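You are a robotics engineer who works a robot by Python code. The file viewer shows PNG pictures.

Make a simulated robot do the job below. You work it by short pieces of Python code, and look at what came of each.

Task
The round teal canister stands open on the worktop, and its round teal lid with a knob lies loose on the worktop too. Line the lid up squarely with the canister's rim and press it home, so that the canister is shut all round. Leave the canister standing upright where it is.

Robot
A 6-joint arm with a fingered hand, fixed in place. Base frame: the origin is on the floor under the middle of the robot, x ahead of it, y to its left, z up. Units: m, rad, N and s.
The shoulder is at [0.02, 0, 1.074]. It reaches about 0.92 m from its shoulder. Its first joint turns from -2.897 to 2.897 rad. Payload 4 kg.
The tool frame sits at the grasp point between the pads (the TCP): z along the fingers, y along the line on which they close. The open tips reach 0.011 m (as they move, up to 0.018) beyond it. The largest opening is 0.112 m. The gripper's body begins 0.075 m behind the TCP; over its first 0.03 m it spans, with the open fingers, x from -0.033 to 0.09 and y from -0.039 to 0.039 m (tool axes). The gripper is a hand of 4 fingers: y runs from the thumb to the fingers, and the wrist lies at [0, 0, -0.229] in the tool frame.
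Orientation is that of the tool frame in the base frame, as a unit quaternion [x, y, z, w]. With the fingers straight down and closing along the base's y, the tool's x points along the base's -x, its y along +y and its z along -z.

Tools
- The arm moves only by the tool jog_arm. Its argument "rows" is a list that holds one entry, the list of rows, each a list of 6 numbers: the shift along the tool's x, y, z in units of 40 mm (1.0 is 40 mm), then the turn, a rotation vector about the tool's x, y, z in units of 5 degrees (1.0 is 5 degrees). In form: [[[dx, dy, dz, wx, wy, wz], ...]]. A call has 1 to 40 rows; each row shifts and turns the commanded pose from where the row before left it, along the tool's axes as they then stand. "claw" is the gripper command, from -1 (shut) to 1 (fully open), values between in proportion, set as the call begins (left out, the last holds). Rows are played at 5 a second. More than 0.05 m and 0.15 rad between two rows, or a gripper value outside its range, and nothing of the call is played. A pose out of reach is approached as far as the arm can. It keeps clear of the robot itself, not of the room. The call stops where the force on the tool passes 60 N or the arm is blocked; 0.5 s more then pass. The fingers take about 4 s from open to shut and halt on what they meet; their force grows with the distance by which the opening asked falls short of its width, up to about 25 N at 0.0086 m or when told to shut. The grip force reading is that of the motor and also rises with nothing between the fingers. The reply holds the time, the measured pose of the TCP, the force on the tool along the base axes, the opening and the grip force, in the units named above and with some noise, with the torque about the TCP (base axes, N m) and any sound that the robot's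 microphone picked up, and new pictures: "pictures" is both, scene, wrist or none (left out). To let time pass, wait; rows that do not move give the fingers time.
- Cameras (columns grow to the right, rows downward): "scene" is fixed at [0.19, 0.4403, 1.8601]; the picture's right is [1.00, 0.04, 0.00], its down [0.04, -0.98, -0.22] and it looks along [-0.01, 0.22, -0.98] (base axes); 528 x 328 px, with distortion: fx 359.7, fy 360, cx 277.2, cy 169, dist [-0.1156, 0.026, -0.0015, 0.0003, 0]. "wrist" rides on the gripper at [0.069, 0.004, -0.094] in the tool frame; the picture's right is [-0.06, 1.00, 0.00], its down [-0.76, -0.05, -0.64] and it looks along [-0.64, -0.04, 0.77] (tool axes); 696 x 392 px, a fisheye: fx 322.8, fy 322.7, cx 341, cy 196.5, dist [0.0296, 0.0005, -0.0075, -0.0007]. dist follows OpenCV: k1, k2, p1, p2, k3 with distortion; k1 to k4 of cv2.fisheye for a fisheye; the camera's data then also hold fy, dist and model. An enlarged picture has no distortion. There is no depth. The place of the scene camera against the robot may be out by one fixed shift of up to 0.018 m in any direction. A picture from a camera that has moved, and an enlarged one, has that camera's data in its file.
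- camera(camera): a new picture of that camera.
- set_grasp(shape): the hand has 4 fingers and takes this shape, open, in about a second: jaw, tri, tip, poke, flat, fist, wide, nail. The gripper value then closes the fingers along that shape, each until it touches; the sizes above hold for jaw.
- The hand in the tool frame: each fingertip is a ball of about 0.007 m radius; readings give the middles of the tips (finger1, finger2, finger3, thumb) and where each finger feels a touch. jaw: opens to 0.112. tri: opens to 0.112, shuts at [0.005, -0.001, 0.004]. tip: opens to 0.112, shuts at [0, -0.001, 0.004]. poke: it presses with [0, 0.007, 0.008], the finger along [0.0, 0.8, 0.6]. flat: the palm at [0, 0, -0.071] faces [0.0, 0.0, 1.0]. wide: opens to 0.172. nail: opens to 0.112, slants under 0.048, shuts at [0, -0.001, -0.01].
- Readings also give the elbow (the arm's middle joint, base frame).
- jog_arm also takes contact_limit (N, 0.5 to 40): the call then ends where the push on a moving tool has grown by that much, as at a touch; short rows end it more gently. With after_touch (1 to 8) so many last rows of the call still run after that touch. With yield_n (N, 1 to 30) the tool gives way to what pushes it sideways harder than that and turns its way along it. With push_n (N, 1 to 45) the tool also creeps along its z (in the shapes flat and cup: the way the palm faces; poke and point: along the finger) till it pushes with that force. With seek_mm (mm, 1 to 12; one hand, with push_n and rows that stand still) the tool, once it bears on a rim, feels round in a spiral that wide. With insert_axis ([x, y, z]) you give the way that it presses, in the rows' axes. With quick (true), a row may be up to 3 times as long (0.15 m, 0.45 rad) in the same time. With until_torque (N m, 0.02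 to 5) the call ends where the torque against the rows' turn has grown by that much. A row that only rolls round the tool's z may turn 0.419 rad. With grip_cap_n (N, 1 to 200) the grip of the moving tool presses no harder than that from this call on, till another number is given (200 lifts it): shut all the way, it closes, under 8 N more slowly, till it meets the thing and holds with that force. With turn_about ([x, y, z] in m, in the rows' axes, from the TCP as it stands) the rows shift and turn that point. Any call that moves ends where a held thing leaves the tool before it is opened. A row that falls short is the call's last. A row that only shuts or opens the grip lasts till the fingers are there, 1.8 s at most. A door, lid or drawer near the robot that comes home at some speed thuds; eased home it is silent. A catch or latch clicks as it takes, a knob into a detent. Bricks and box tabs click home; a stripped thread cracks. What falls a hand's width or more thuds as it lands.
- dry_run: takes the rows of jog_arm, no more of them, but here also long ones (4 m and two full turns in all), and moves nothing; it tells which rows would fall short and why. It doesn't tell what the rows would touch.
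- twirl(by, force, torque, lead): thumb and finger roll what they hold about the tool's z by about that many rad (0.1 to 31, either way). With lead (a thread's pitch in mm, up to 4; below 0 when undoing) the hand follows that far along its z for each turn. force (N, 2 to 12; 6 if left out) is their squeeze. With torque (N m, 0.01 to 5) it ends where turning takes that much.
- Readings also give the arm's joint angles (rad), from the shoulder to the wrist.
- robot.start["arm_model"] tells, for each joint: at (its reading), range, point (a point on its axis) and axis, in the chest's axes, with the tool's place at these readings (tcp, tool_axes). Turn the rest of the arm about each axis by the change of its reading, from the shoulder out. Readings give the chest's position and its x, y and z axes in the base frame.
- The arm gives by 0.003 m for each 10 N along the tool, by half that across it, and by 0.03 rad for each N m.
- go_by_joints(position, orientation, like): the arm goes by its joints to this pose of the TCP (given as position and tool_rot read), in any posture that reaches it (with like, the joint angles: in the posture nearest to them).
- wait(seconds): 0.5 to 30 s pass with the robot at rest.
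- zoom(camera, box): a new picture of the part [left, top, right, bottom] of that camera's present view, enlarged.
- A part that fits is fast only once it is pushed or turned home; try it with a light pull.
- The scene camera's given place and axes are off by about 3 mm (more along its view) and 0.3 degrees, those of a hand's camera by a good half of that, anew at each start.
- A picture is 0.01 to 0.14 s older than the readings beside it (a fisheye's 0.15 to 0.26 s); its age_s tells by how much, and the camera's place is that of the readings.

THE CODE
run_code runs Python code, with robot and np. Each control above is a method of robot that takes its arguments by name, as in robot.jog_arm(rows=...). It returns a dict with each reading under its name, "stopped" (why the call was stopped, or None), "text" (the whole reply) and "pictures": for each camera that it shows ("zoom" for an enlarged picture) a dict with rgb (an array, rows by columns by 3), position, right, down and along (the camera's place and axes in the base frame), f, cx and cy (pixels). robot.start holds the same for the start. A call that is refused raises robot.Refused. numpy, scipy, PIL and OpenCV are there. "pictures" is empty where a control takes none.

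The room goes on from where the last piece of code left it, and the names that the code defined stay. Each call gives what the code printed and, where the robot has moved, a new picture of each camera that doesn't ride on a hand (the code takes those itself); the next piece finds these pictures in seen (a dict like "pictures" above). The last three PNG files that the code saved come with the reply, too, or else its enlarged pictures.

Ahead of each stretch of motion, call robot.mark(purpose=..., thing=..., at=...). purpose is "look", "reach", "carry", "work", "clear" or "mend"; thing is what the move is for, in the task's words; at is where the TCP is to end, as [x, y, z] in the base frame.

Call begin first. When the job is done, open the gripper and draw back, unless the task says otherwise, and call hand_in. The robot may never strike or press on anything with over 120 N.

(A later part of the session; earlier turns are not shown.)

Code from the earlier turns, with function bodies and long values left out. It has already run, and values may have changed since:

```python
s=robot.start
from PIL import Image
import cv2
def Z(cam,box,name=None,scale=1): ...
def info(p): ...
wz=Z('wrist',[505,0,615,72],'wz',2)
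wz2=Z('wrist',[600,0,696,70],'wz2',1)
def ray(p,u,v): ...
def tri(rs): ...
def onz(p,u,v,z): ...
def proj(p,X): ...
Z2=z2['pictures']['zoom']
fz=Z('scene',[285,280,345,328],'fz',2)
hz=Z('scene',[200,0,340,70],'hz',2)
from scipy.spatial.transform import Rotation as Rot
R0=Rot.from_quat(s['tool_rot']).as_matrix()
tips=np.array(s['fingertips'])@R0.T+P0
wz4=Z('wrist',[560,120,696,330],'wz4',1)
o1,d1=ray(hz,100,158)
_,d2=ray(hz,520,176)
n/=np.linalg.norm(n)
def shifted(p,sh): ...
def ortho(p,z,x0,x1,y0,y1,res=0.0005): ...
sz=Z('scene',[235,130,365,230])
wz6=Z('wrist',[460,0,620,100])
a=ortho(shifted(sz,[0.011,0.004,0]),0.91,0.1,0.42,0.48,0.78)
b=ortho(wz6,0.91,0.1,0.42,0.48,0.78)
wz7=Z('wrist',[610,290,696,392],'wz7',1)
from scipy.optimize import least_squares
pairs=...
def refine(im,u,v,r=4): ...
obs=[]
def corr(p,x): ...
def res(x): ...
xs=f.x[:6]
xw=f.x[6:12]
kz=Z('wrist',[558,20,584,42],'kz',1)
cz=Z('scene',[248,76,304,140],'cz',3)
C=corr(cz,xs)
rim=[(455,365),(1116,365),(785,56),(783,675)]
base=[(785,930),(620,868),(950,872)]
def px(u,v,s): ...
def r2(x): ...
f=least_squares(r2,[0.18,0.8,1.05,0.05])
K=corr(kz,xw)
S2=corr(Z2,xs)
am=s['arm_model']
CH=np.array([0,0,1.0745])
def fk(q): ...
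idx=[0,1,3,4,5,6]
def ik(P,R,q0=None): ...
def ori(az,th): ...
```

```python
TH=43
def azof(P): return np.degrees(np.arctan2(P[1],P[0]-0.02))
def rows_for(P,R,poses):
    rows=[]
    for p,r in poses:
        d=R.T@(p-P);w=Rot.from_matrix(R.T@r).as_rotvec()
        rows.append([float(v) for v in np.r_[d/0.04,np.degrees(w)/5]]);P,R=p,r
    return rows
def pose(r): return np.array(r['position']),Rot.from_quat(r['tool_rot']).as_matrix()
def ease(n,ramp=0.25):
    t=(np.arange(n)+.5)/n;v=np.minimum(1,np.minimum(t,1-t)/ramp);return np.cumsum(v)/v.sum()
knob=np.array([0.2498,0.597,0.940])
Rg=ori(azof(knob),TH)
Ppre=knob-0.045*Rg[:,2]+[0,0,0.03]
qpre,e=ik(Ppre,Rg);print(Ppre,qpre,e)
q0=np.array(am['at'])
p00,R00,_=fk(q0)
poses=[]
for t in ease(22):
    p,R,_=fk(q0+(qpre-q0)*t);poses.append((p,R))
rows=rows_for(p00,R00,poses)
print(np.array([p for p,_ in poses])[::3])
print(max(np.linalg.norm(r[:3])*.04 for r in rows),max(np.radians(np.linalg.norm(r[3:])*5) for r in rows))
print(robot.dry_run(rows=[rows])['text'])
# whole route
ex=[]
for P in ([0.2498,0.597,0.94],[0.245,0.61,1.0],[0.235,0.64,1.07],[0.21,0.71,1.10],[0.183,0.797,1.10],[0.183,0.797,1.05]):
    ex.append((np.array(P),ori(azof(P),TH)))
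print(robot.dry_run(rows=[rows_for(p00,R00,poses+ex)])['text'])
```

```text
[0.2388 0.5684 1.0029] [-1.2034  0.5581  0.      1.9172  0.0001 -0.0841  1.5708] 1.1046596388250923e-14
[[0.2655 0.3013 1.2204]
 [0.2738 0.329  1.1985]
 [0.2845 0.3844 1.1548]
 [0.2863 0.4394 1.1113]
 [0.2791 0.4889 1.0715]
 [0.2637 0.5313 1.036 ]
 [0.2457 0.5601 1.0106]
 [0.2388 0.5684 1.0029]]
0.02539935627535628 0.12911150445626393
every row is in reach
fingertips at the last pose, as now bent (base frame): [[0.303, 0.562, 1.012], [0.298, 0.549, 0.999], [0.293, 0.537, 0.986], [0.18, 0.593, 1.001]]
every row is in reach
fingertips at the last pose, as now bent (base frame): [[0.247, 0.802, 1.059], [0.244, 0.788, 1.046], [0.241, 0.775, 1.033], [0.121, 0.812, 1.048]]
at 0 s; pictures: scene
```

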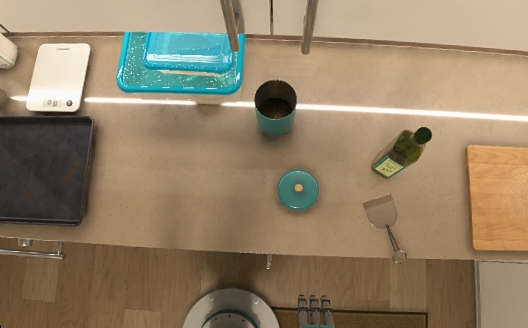

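```python
def Zavg(cam,box,n=3,name=None,scale=1):
    zs=[Z(cam,box) for _ in range(n)];z=dict(zs[0])
    z['rgb']=np.mean([q['rgb'].astype(float) for q in zs],0).round().astype(np.uint8)
    for k in('position','right','down','along'): z[k]=np.mean([q[k] for q in zs],0)
    if name: 
        im=Image.fromarray(z['rgb']);im.resize((im.width*scale,im.height*scale),Image.BICUBIC).save(name+'.png')
    return z
S_can=Zavg('scene',[248,76,304,140]);S_lid=Zavg('scene',[266,158,330,222]);S_mid=Zavg('scene',[256,120,320,184])
W0=Zavg('wrist',[505,0,615,72])
robot.mark(purpose='reach',thing='lid',at=knob.tolist())
r=robot.set_grasp(shape='tip');print(r['text'])
r=robot.jog_arm(rows=[rows],claw=-0.1,pictures='wrist');print(r['text'])
Pc,Rc=poses[-1]
Image.fromarray(robot.camera(camera='wrist')['pictures']['wrist']['rgb']).resize((1392,784),Image.BICUBIC).save('w.png')
```

```text
clock: 0.9
position: [0.2644, 0.2993, 1.2221]
tool_rot: [0.001, 1.0, 0.0, -0.001]
force: [0.0, -0.8, -0.9]
torque: [-0.01, 0.0, -0.03]
grip_width: 0.1119
grip_force: 0.0
shape: tip
fingertips: [[0.0194, 0.0841, -0.0081], [-0.0002, 0.0625, 0.0055], [-0.0191, 0.0833, -0.0084], [0.0003, -0.0651, 0.0028]]
joint angles: [-0.883, 0.119, 0.0, 1.592, -0.009, 1.431, -0.679]
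elbow: [0.0705, 0.064, 1.4556]
chest position: [0.0006, -0.0006, 1.0749]
chest axes: [[1.0, 0.0, 0.0], [0.0, 1.0, 0.0], [0.0, 0.0, 1.0]]
clock: 5.7
position: [0.2379, 0.5689, 1.0013]
tool_rot: [0.768, 0.526, 0.302, -0.207]
force: [-0.3, 0.1, 0.0]
torque: [0.02, -0.01, 0.0]
grip_width: 0.0504
grip_force: 0.0
shape: tip
fingertips: [[0.0188, 0.0831, -0.0078], [-0.0007, 0.0317, 0.004], [-0.0189, 0.083, -0.0078], [-0.0003, -0.0334, 0.0029]]
joint angles: [-1.203, 0.56, 0.0, 1.916, 0.0, -0.082, 1.573]
elbow: [0.1061, 0.2186, 1.3829]
joints allow a turn about the tool's z of: [1.396, -4.538]
chest position: [0.0006, -0.0006, 1.0749]
chest axes: [[1.0, 0.0, 0.0], [0.0, 1.0, 0.0], [0.0, 0.0, 1.0]]
at 6 s; pictures: scene, w.png
```

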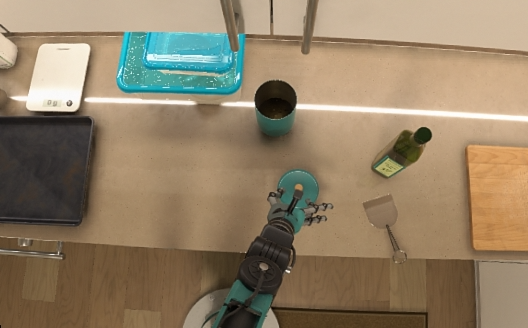

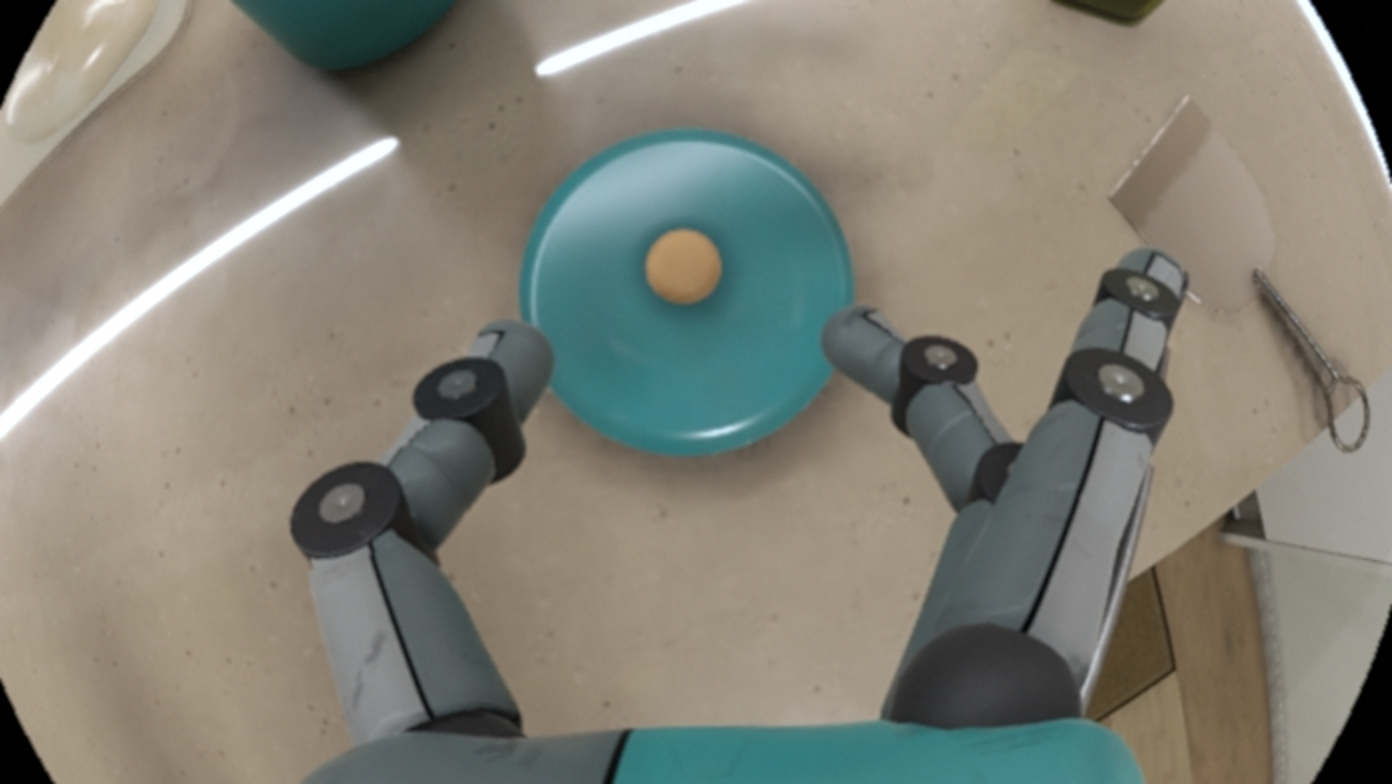

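```python
P1,R1=pose(r)
W1=Zavg('wrist',[245,45,445,245],name='W1',scale=2);info(W1)
W1b=Zavg('wrist',[150,0,540,392],name='W1b',scale=2);info(W1b)
W1c=Zavg('wrist',[110,0,290,80],name='W1c',scale=2);info(W1c)
```

```text
{'position': array([0.2379, 0.556 , 1.1173]), 'right': array([ 0.914 , -0.403 , -0.0461]), 'down': array([-0.405 , -0.9129, -0.0499]), 'along': array([-0.022 ,  0.0643, -0.9976]), 'f': 1013.5, 'cx': 333.1, 'cy': 533.1, 'age_s': 0.203} (696, 696, 3)
{'position': array([0.2379, 0.556 , 1.1173]), 'right': array([ 0.914 , -0.403 , -0.0461]), 'down': array([-0.405 , -0.9129, -0.0499]), 'along': array([-0.022 ,  0.0643, -0.9976]), 'f': 436.0, 'cx': 338.5, 'cy': 349.1, 'age_s': 0.203} (696, 696, 3)
{'position': array([0.2379, 0.556 , 1.1173]), 'right': array([ 0.914 , -0.403 , -0.0461]), 'down': array([-0.405 , -0.9129, -0.0499]), 'along': array([-0.022 ,  0.0643, -0.9976]), 'f': 832.6, 'cx': 833.9, 'cy': 860.4, 'age_s': 0.203} (696, 696, 3)
at 6 s; pictures: W1.png, W1b.png, W1c.png
```

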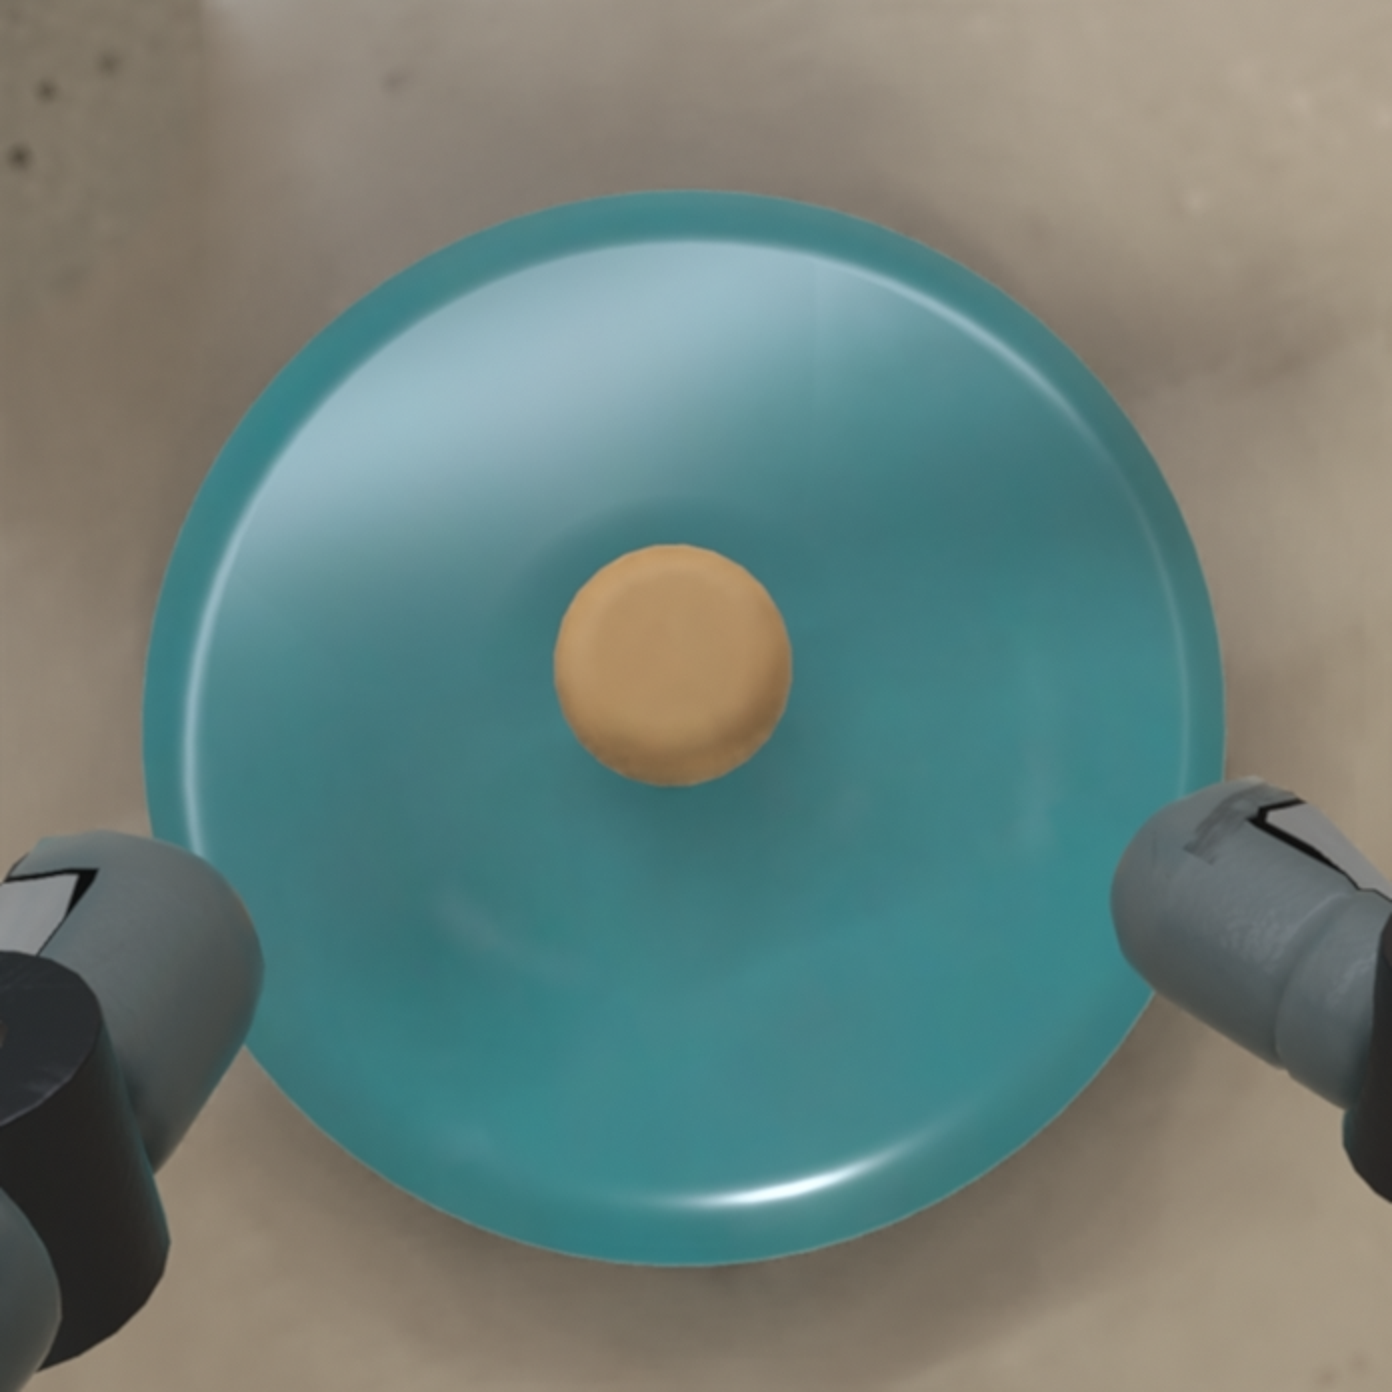

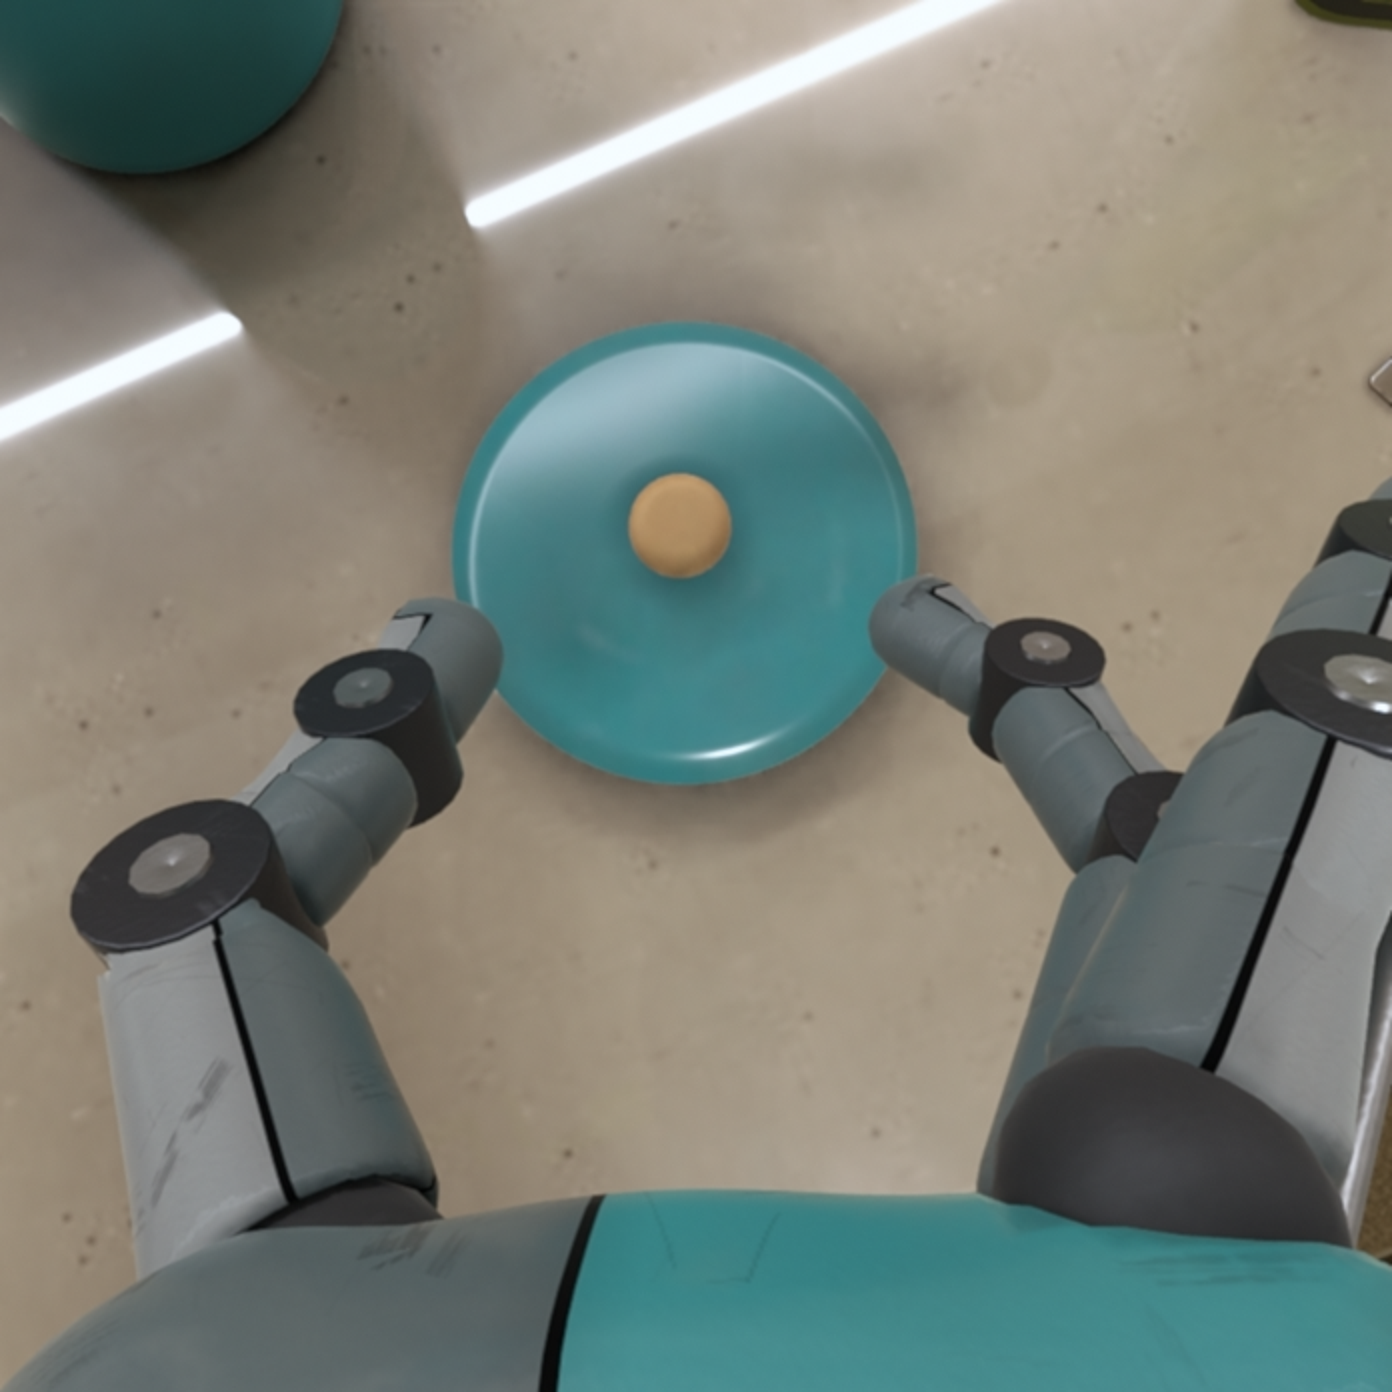

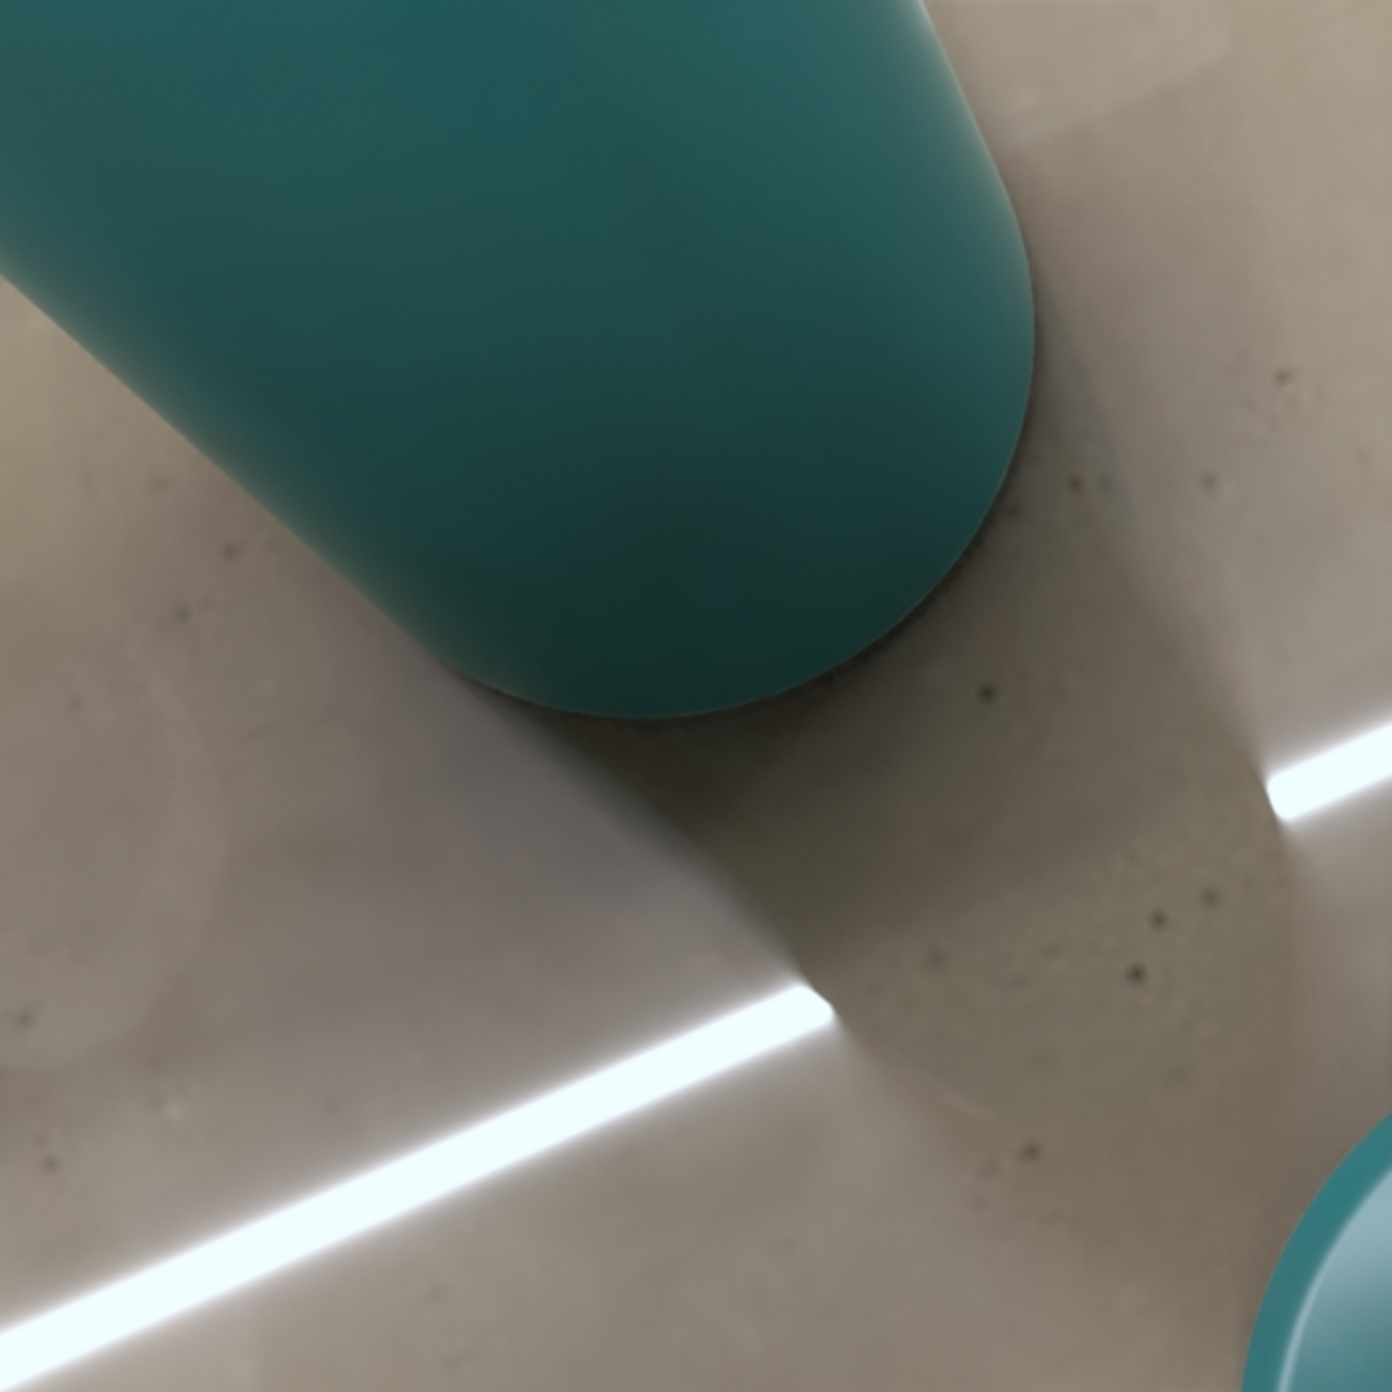

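```python
from scipy import ndimage as ndi
def corrw(p,Rt,x):
    return corr(p,np.r_[Rt@x[:3],Rt@x[3:6]])
def speckles(p,pc,z,box,res=0.0005,thr=0.03):
    x0,x1,y0,y1=box
    im=ortho(pc,z,x0,x1,y0,y1,res).astype(float)
    g=im.mean(2)+1
    ok=(im[...,0]>im[...,2]*1.05)&(im[...,0]>im[...,1]*0.98)&(g>45)&(g<215)&(im[...,0]<im[...,2]*1.75)
    ok=ndi.binary_erosion(ok,iterations=10)
    d=1-cv2.GaussianBlur(g,(0,0),1.3)/cv2.GaussianBlur(g,(0,0),5)
    m=(d==ndi.maximum_filter(d,9))&(d>thr)&ok
    out=[]
    for v,u in zip(*np.nonzero(m)):
        w=d[v-4:v+5,u-4:u+5];w=np.clip(w-0.5*w.max(),0,None);yy,xx=np.mgrid[-4:5,-4:5]
        X=np.array([x0+(u+(w*xx).sum()/w.sum())*res,y1-(v+(w*yy).sum()/w.sum())*res,z])
        out.append((X,proj(pc,X)[0],d[v,u]))
    return out
stR={0:R0,1:R1}
views=[('s',sz),('s',S_can),('s',S_lid),('s',S_mid),(0,wz6),(0,wz2),(0,W0),(1,W1b),(1,W1c)]
X=np.r_[xs,np.zeros(6),0.9026]
def cam(st,p,X):
    if st=='s': return corr(p,X[:6])
    return corrw(p,stR[st],X[6:12])
box=(0.03,0.45,0.45,0.92)
det=[(st,p,speckles(p,cam(st,p,X),X[12],box)) for st,p in views]
for st,p,d in det: print(st,len(d))
import itertools
ref=[q for st,p,d in det if st=='s' for q in d]
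for st,p,d in det:
    if st=='s': continue
    o=[]
    for q in d:
        j=np.argmin([np.linalg.norm(q[0]-t[0]) for t in ref]);e=q[0]-ref[j][0]
        if np.linalg.norm(e)<0.005:o.append(e[:2]*1000)
    print(st,len(o),np.median(o,0),np.std(o,0))
```

```text
s 98
s 36
s 27
s 34
0 82
0 74
0 29
1 61
1 23
0 32 [1.6582 0.0606] [0.0998 0.2703]
0 41 [ 1.7127 -0.237 ] [0.5068 0.6142]
0 16 [1.746  0.1039] [0.097  0.2161]
1 30 [-1.0614  1.5681] [1.3142 1.5771]
1 16 [-0.6921  1.4616] [0.2443 1.1424]
at 6 s; pictures: none, as the robot has not moved
```

```python
def match(det,X,tol,E=None):
    pts=[(st,p,uv,onz(camE(st,p,X),*uv,X[12])) for st,p,d in det for _,uv,_ in d]
    M=[]
    for i,(st,p,uv,A) in enumerate(pts):
        if st=='s': continue
        for other in ['s']+[k for k in stR if k<st]:
            c=[(np.linalg.norm(A-t[3]),j) for j,t in enumerate(pts) if t[0]==other]
            if c and min(c)[0]<tol: M.append((pts[i][:3],pts[min(c)[1]][:3]))
    return M
def camE(st,p,X):
    c=cam(st,p,X)
    if st!='s' and len(X)>=13+6*(st+1): c=corr(c,X[13+6*st:19+6*st])
    return c
def solve(M,X):
    def res(X):
        cc={}
        def g(st,p):
            if id(p) not in cc: cc[id(p)]=camE(st,p,X)
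            return cc[id(p)]
        r=[]
        for (s1,p1,u1),(s2,p2,u2) in M:
            e=(onz(g(s1,p1),*u1,X[12])-onz(g(s2,p2),*u2,X[12]))[:2]/0.0003
            r+=list(e/(1+(e@e)/4)**.5)
        F=corr(fz,X[:6])
        for t,(u,v) in zip(tips,((347,243),(494,252),(643,258))): r+=list((onz(F,u/2,v/2,t[2])-t)[:2]/np.array([0.0015,0.003]))
        r+=list(X[:3]/0.01)+list(X[3:6]/0.005)+list(X[6:9]/0.0017)+list(X[9:12]/0.003)
        for k in range((len(X)-13)//6): r+=list(X[13+6*k:16+6*k]/0.0004)+list(X[16+6*k:19+6*k]/0.001)
        return np.array(r)
    f=least_squares(res,X,x_scale=0.001)
    return f.x,np.sqrt(np.diag(np.linalg.inv(f.jac.T@f.jac))),f
X=np.r_[X[:13],np.zeros(12)]
for tol in (0.004,0.0012):
    M=match(det,X,tol);X,sd,f=solve(M,X);print(len(M),X,sd[:13],np.median(np.abs(f.fun[:2*len(M)]))*.3)
def outline(p,c,r0,r1,fun,angs):
    g=cv2.GaussianBlur(fun(p['rgb'].astype(np.float32)),(0,0),0.8);out=[]
    for a in angs:
        rr=np.arange(r0,r1,0.25);u=c[0]+rr*np.cos(a);v=c[1]+rr*np.sin(a)
        pr=ndi.map_coordinates(g,[v,u],order=3,mode='nearest');d=-np.gradient(pr);i=np.argmax(d)
        out.append((u[i],v[i]))
    return np.array(out)
def circ(P):
    P=np.array(P)[:,:2];c=P.mean(0)
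    f=least_squares(lambda x:np.linalg.norm(P-x[:2],axis=1)-x[2],[*c,0.05],loss='cauchy',f_scale=0.0002)
    return f.x,np.median(np.abs(f.fun))
teal=lambda im:(im[...,1]-im[...,0])
wood=lambda im:(im[...,0]-im[...,1])
A=np.radians(np.arange(0,360,4))
k1=outline(W1,(336,332),45,75,wood,A)
l1=outline(W1,(342,364),255,285,teal,np.radians(np.r_[40:138:3,175:360:3]))
kS=outline(Z2,(266,153),12,28,wood,A);lS=outline(Z2,(263.5,163),92,110,teal,A)
k0=outline(kz,(358,356),70,135,wood,np.radians(np.r_[-120:150:4]))
for z in (0.936,0.94,0.944,0.948):
    print(z,[circ([onz(camE(st,p,X),*q,z) for q in k])[0] for st,p,k in ((1,W1,k1),('s',Z2,kS),(0,kz,k0))])
for z in (0.905,0.91,0.915,0.92):
    print(z,[circ([onz(camE(st,p,X),*q,z) for q in k]) for st,p,k in ((1,W1,l1),('s',Z2,lS))])
```

```text
170 [ 0.0102  0.0082 -0.0056 -0.0039 -0.0004 -0.0025  0.0012 -0.0008 -0.001
 -0.0014  0.0018 -0.0051  0.9008 -0.0001 -0.0001 -0.      0.0008  0.0006
 -0.0028  0.     -0.0001  0.     -0.001  -0.0015  0.0029] [0.002  0.0024 0.0021 0.0028 0.0023 0.0021 0.0007 0.0007 0.0014 0.0011
 0.001  0.0021 0.0017] 0.10403221090006333
183 [ 0.0102  0.004  -0.004   0.0004 -0.0003 -0.0001  0.0013 -0.002  -0.0002
 -0.0029  0.0013 -0.0086  0.8986 -0.0001 -0.0001 -0.0001  0.0008  0.0007
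 -0.004  -0.0001 -0.      0.0001 -0.0016 -0.0026  0.0039] [0.0018 0.0019 0.002  0.0022 0.002  0.0019 0.0006 0.0006 0.0014 0.001
 0.0009 0.0018 0.0016] 0.07373979245068714
0.936 [array([0.249, 0.602, 0.011]), array([0.249 , 0.6019, 0.0109]), array([0.2489, 0.6044, 0.0116])]
0.94 [array([0.2487, 0.601 , 0.0108]), array([0.2488, 0.6012, 0.0109]), array([0.2483, 0.6012, 0.0115])]
0.944 [array([0.2484, 0.6001, 0.0105]), array([0.2486, 0.6005, 0.0108]), array([0.2478, 0.598 , 0.0114])]
0.948 [array([0.2482, 0.5991, 0.0103]), array([0.2483, 0.5999, 0.0108]), array([0.2472, 0.5948, 0.0113])]
0.905 [(array([0.2494, 0.6039, 0.0577]), np.float64(4.1864418835836636e-05)), (array([0.2492, 0.6032, 0.0559]), np.float64(9.94381929950057e-05))]
0.91 [(array([0.2491, 0.6028, 0.0563]), np.float64(4.08831243107477e-05)), (array([0.249 , 0.6024, 0.0556]), np.float64(9.934354275272297e-05))]
0.915 [(array([0.2488, 0.6017, 0.055 ]), np.float64(3.990153166956445e-05)), (array([0.2487, 0.6015, 0.0553]), np.float64(9.925442486287406e-05))]
0.92 [(array([0.2485, 0.6006, 0.0536]), np.float64(3.8919632677644755e-05)), (array([0.2482, 0.5999, 0.0556]), np.float64(0.0002575495483557247))]
at 6 s; pictures: none, as the robot has not moved
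```

```python
def ring(c,r,z,n=90):
    a=np.linspace(0,2*np.pi,n);return np.stack([c[0]+r*np.cos(a),c[1]+r*np.sin(a),np.full(n,z)],1)
def draw(pc,curves,name,scale=2):
    im=cv2.resize(pc['rgb'],None,fx=scale,fy=scale,interpolation=cv2.INTER_CUBIC)
    for P,col in curves:
        uv=(proj(pc,P)+.5)*scale-.5
        cv2.polylines(im,[np.round(uv*16).astype(np.int32)],False,col,1,cv2.LINE_AA,4)
    Image.fromarray(im).save(name+'.png')
c=(0.2484,0.6012)
cur=[(ring(c,0.0108,0.940),(255,0,0)),(ring(c,0.0075,0.944),(255,255,0)),(ring(c,0.007,0.930),(0,255,0)),(ring(c,0.006,0.928),(0,0,255)),(ring(c,0.055,0.914),(255,0,0)),(ring(c,0.055,0.899),(255,255,0))]
draw(camE(0,kz,X),cur,'a');draw(camE(0,W0,X),cur,'b')
def ball(pc,C,r):
    d=C-pc['position'];d/=np.linalg.norm(d);e1=np.cross(d,[1,0,0]);e1/=np.linalg.norm(e1);e2=np.cross(d,e1)
    a=np.linspace(0,2*np.pi,60)[:,None];return C+r*(np.cos(a)*e1+np.sin(a)*e2)
tp=np.array(r['fingertips'])@R1.T+P1
pc=camE(1,W1b,X)
draw(pc,[(ball(pc,t,0.0075),(255,0,0)) for t in tp]+cur,'c')
```

```text
at 6 s; pictures: a.png, b.png, c.png
```

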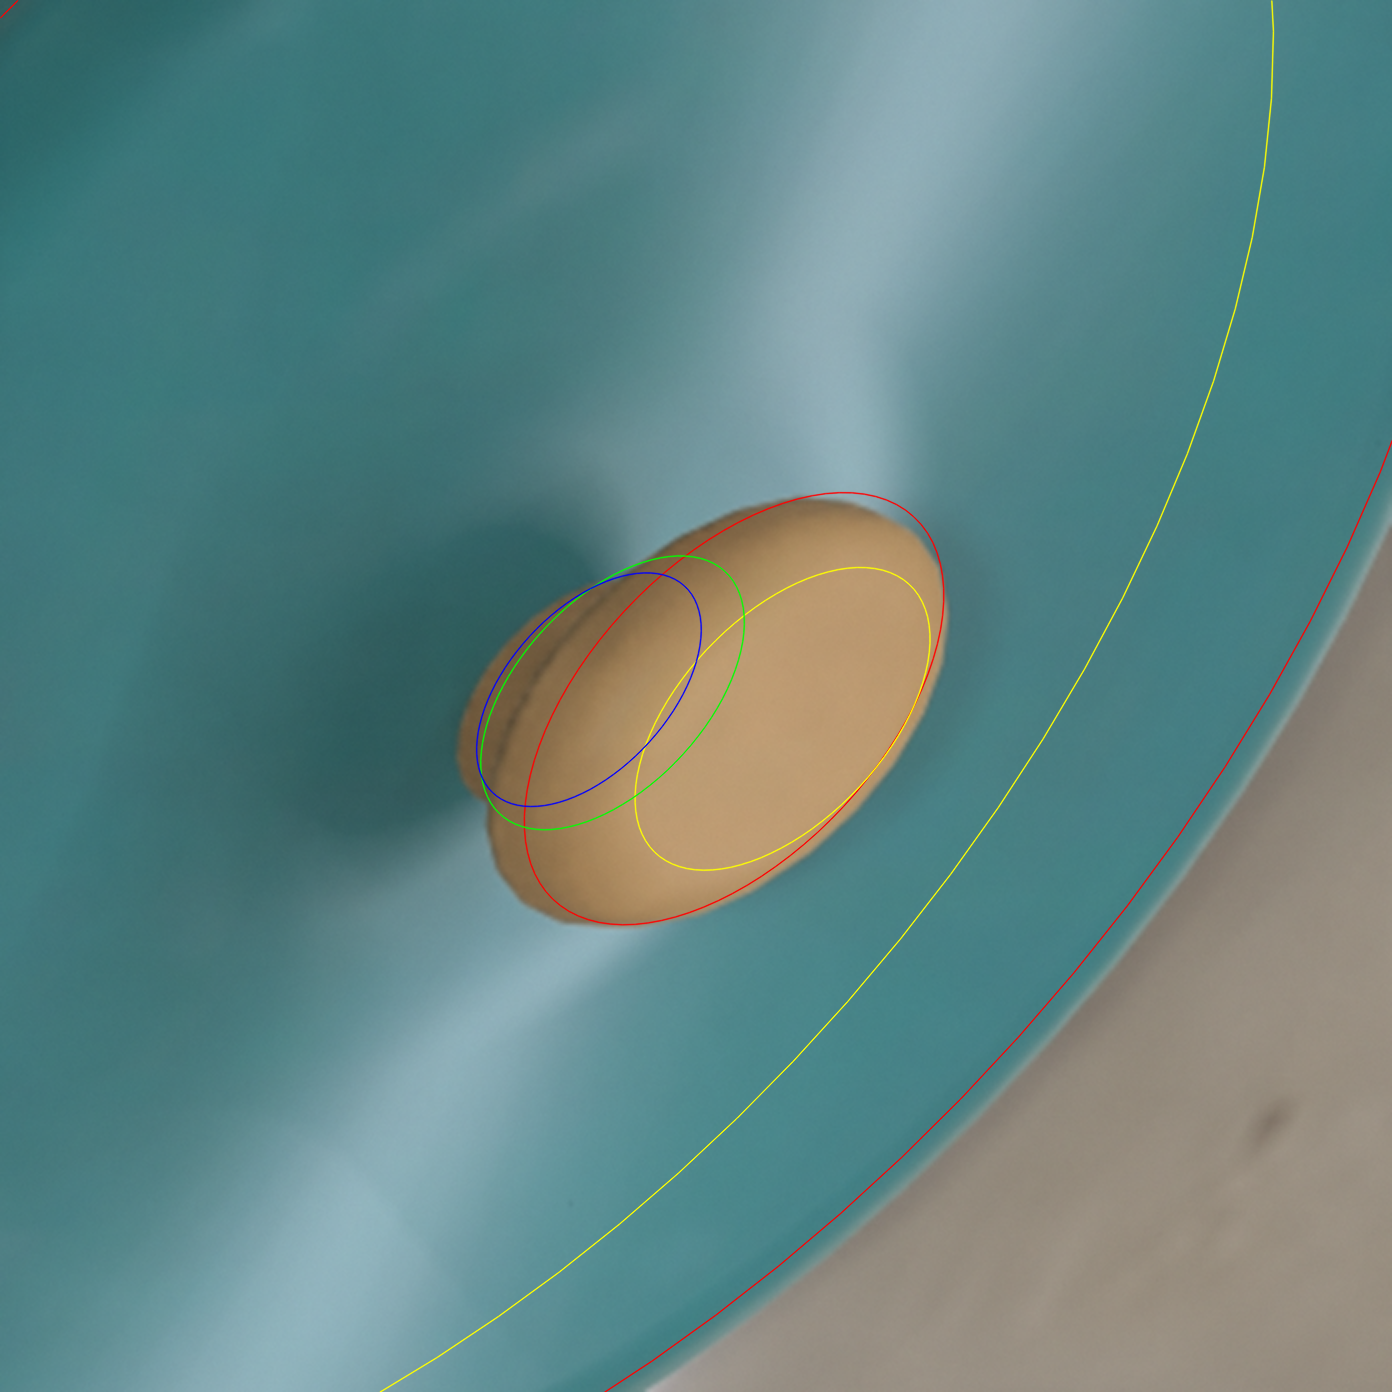

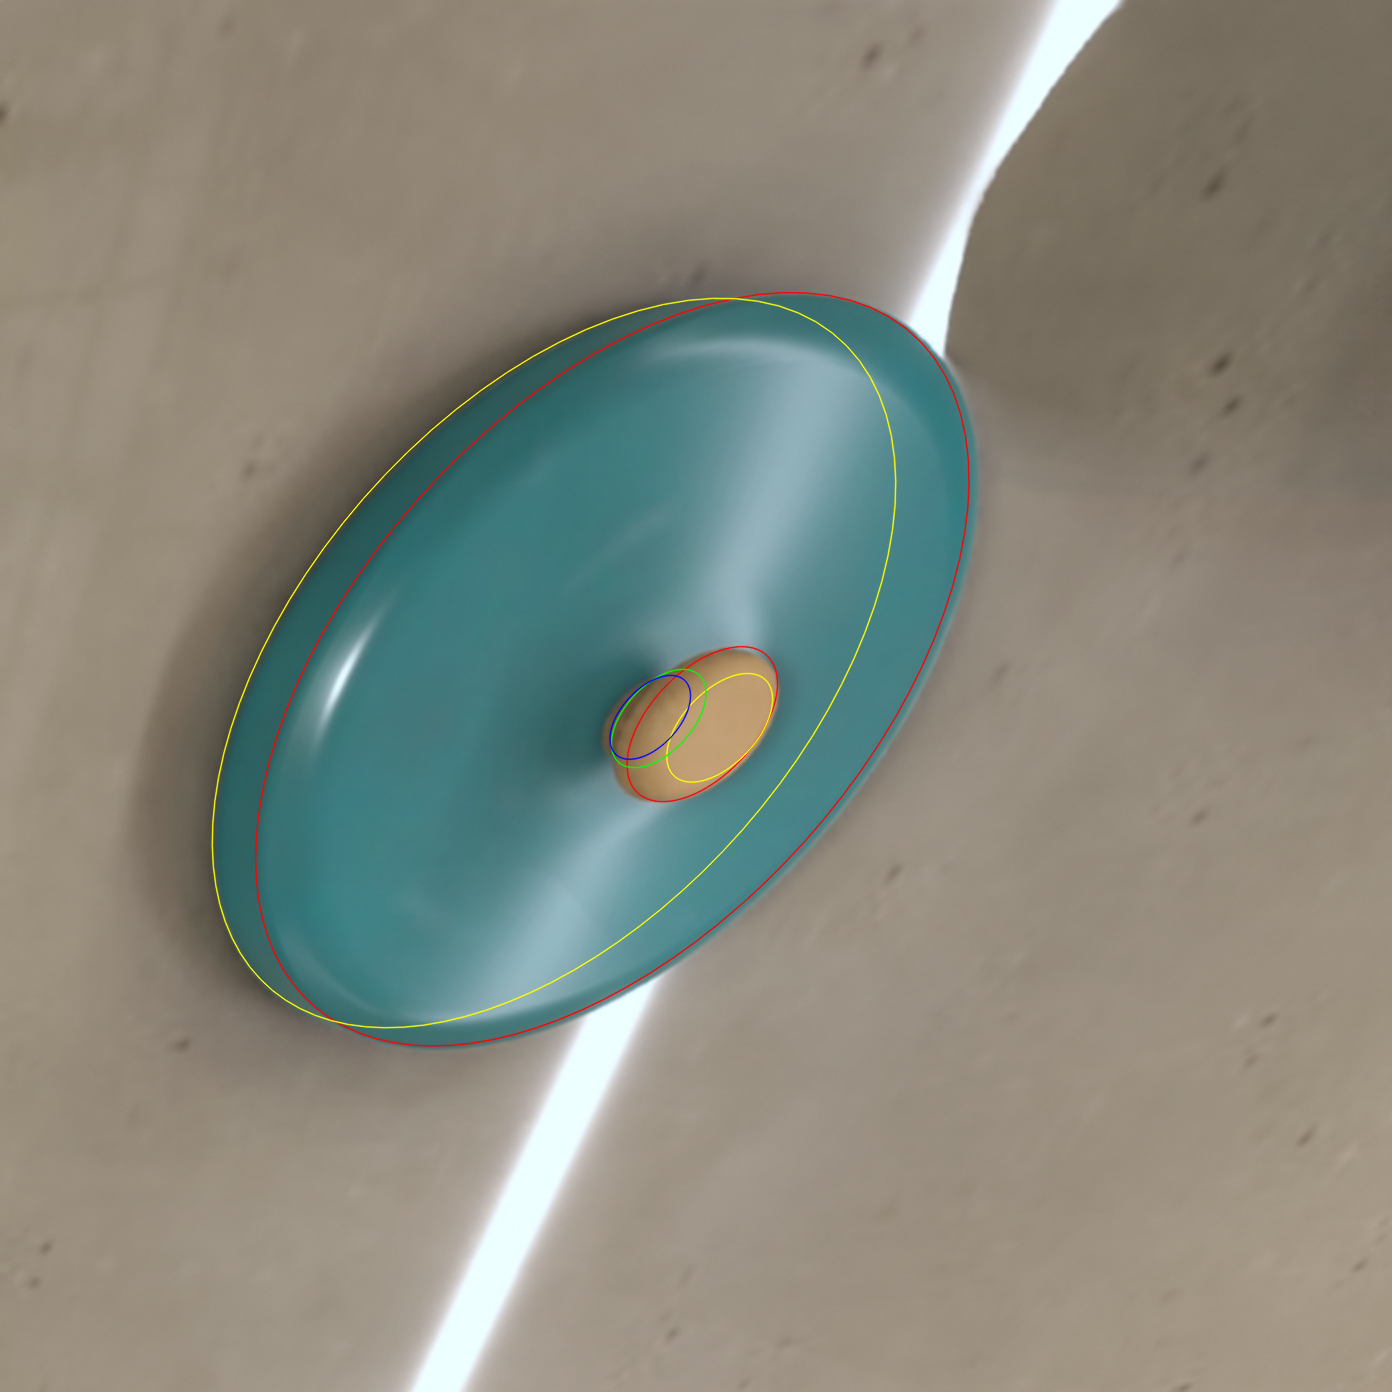

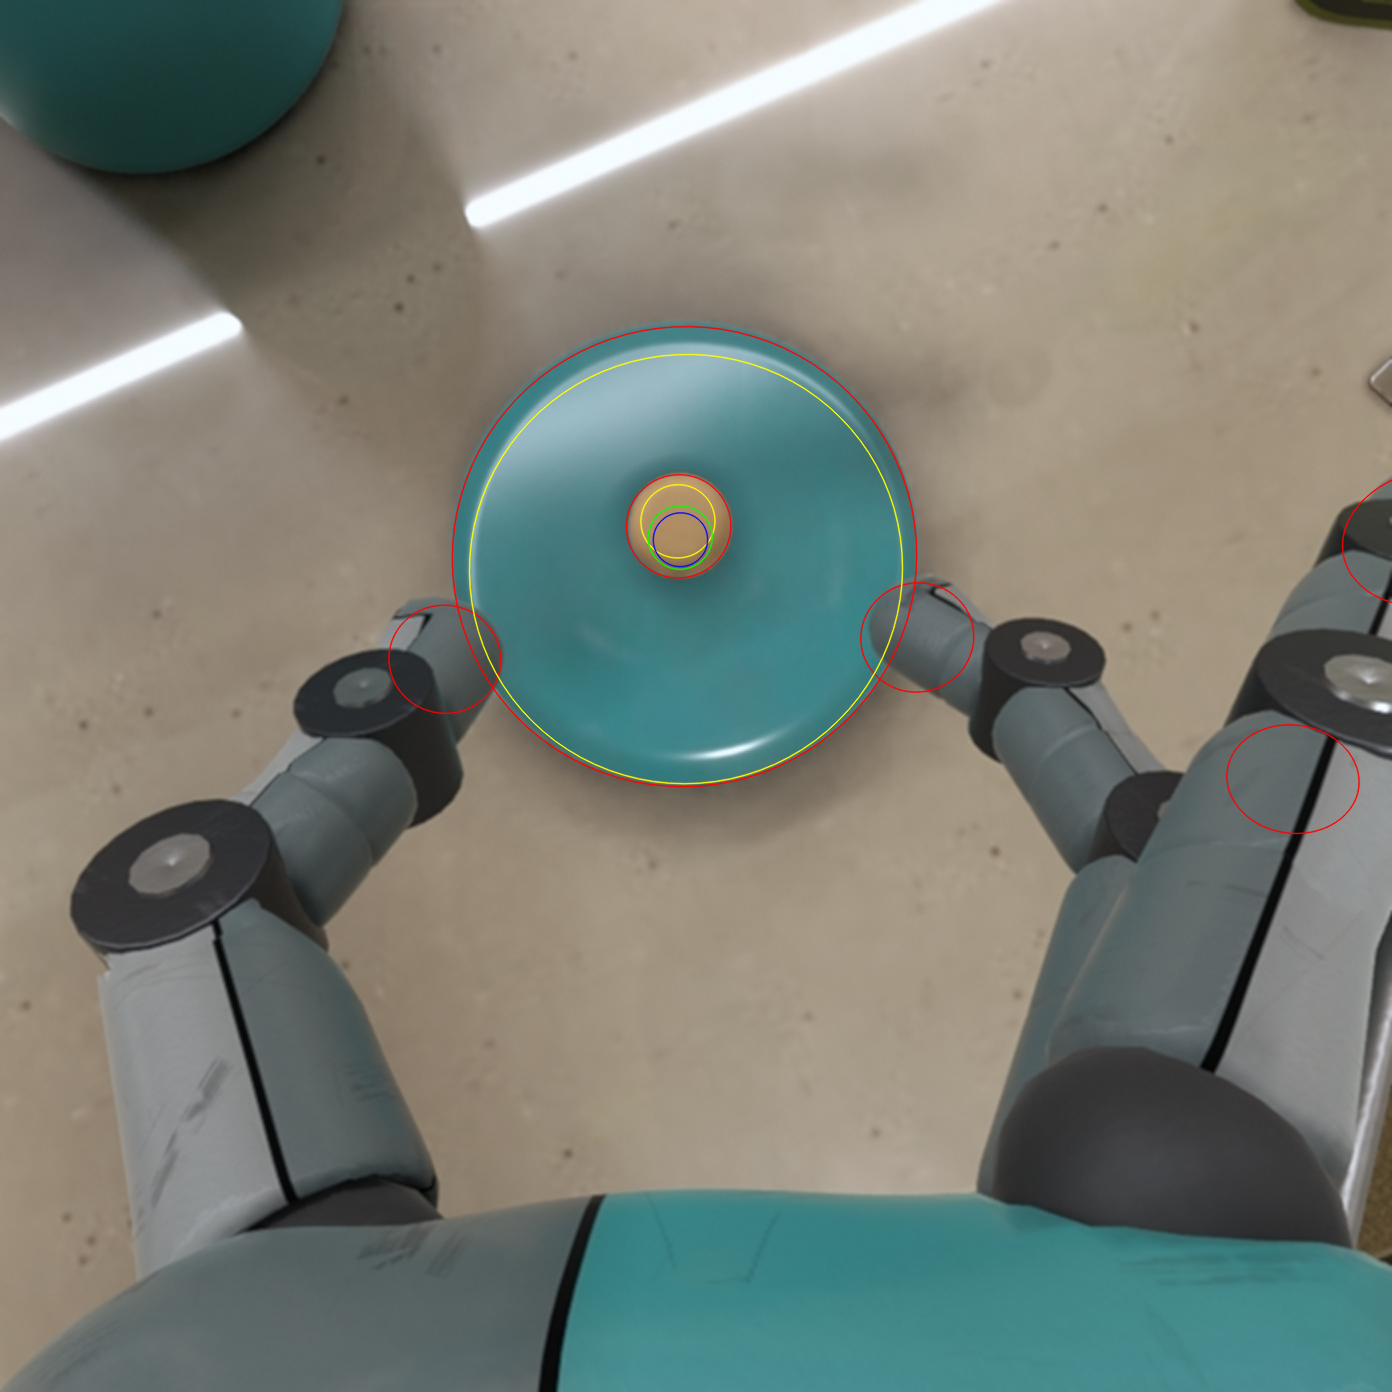

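```python
knob=np.array([0.2488,0.6014,0.9377])
Rg=ori(azof(knob),TH)
Pg=knob-Rg@np.array([0,-0.0005,0.0038])
def bez(pts,t):
    pts=[np.array(p,float) for p in pts]
    while len(pts)>1: pts=[a*(1-t)+b*t for a,b in zip(pts,pts[1:])]
    return pts[0]
def slerp(Ra,Rb,t): return Ra@Rot.from_rotvec(Rot.from_matrix(Ra.T@Rb).as_rotvec()*t).as_matrix()
poses=[(bez([P1,Pg-0.025*Rg[:,2]+[0,0,0.012],Pg],t),slerp(R1,Rg,t)) for t in ease(7,0.4)]
robot.mark(purpose='reach',thing='lid',at=Pg.tolist())
r=robot.jog_arm(rows=[rows_for(P1,R1,poses)],claw=-0.35);print(Pg,r['text'])
P2,R2=pose(r);stR[2]=R2
W2=Zavg('wrist',[170,0,510,340]);
pc=cam(2,W2,X);tp=np.array(r['fingertips'])@R2.T+P2
print(tp[[1,3]].mean(0))
draw(pc,[(ball(pc,t,0.0075),(255,0,0)) for t in tp]+[(tp[[1,3]],(0,255,0)),(ring(knob,0.0108,0.939),(255,0,0))],'c')
```

```text
[0.2483 0.5988 0.9405] clock: 7.5
position: [0.2508, 0.5978, 0.9422]
tool_rot: [0.765, 0.531, 0.3, -0.208]
force: [-0.7, -0.3, -0.5]
torque: [0.0, 0.0, 0.0]
grip_width: 0.0367
grip_force: 0.0
shape: tip
fingertips: [[0.0196, 0.0823, -0.0069], [-0.0005, 0.0249, 0.0037], [-0.0194, 0.0822, -0.0072], [-0.0002, -0.0272, 0.0031]]
joint angles: [-1.199, 0.728, 0.0, 1.822, -0.009, -0.157, 1.56]
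elbow: [0.1256, 0.267, 1.3386]
joints allow a turn about the tool's z of: [1.396, -4.538]
chest position: [0.0006, -0.0006, 1.0749]
chest axes: [[1.0, 0.0, 0.0], [0.0, 1.0, 0.0], [0.0, 0.0, 1.0]]
[0.2504 0.6001 0.9395]
at 8 s; pictures: scene, c.png
```

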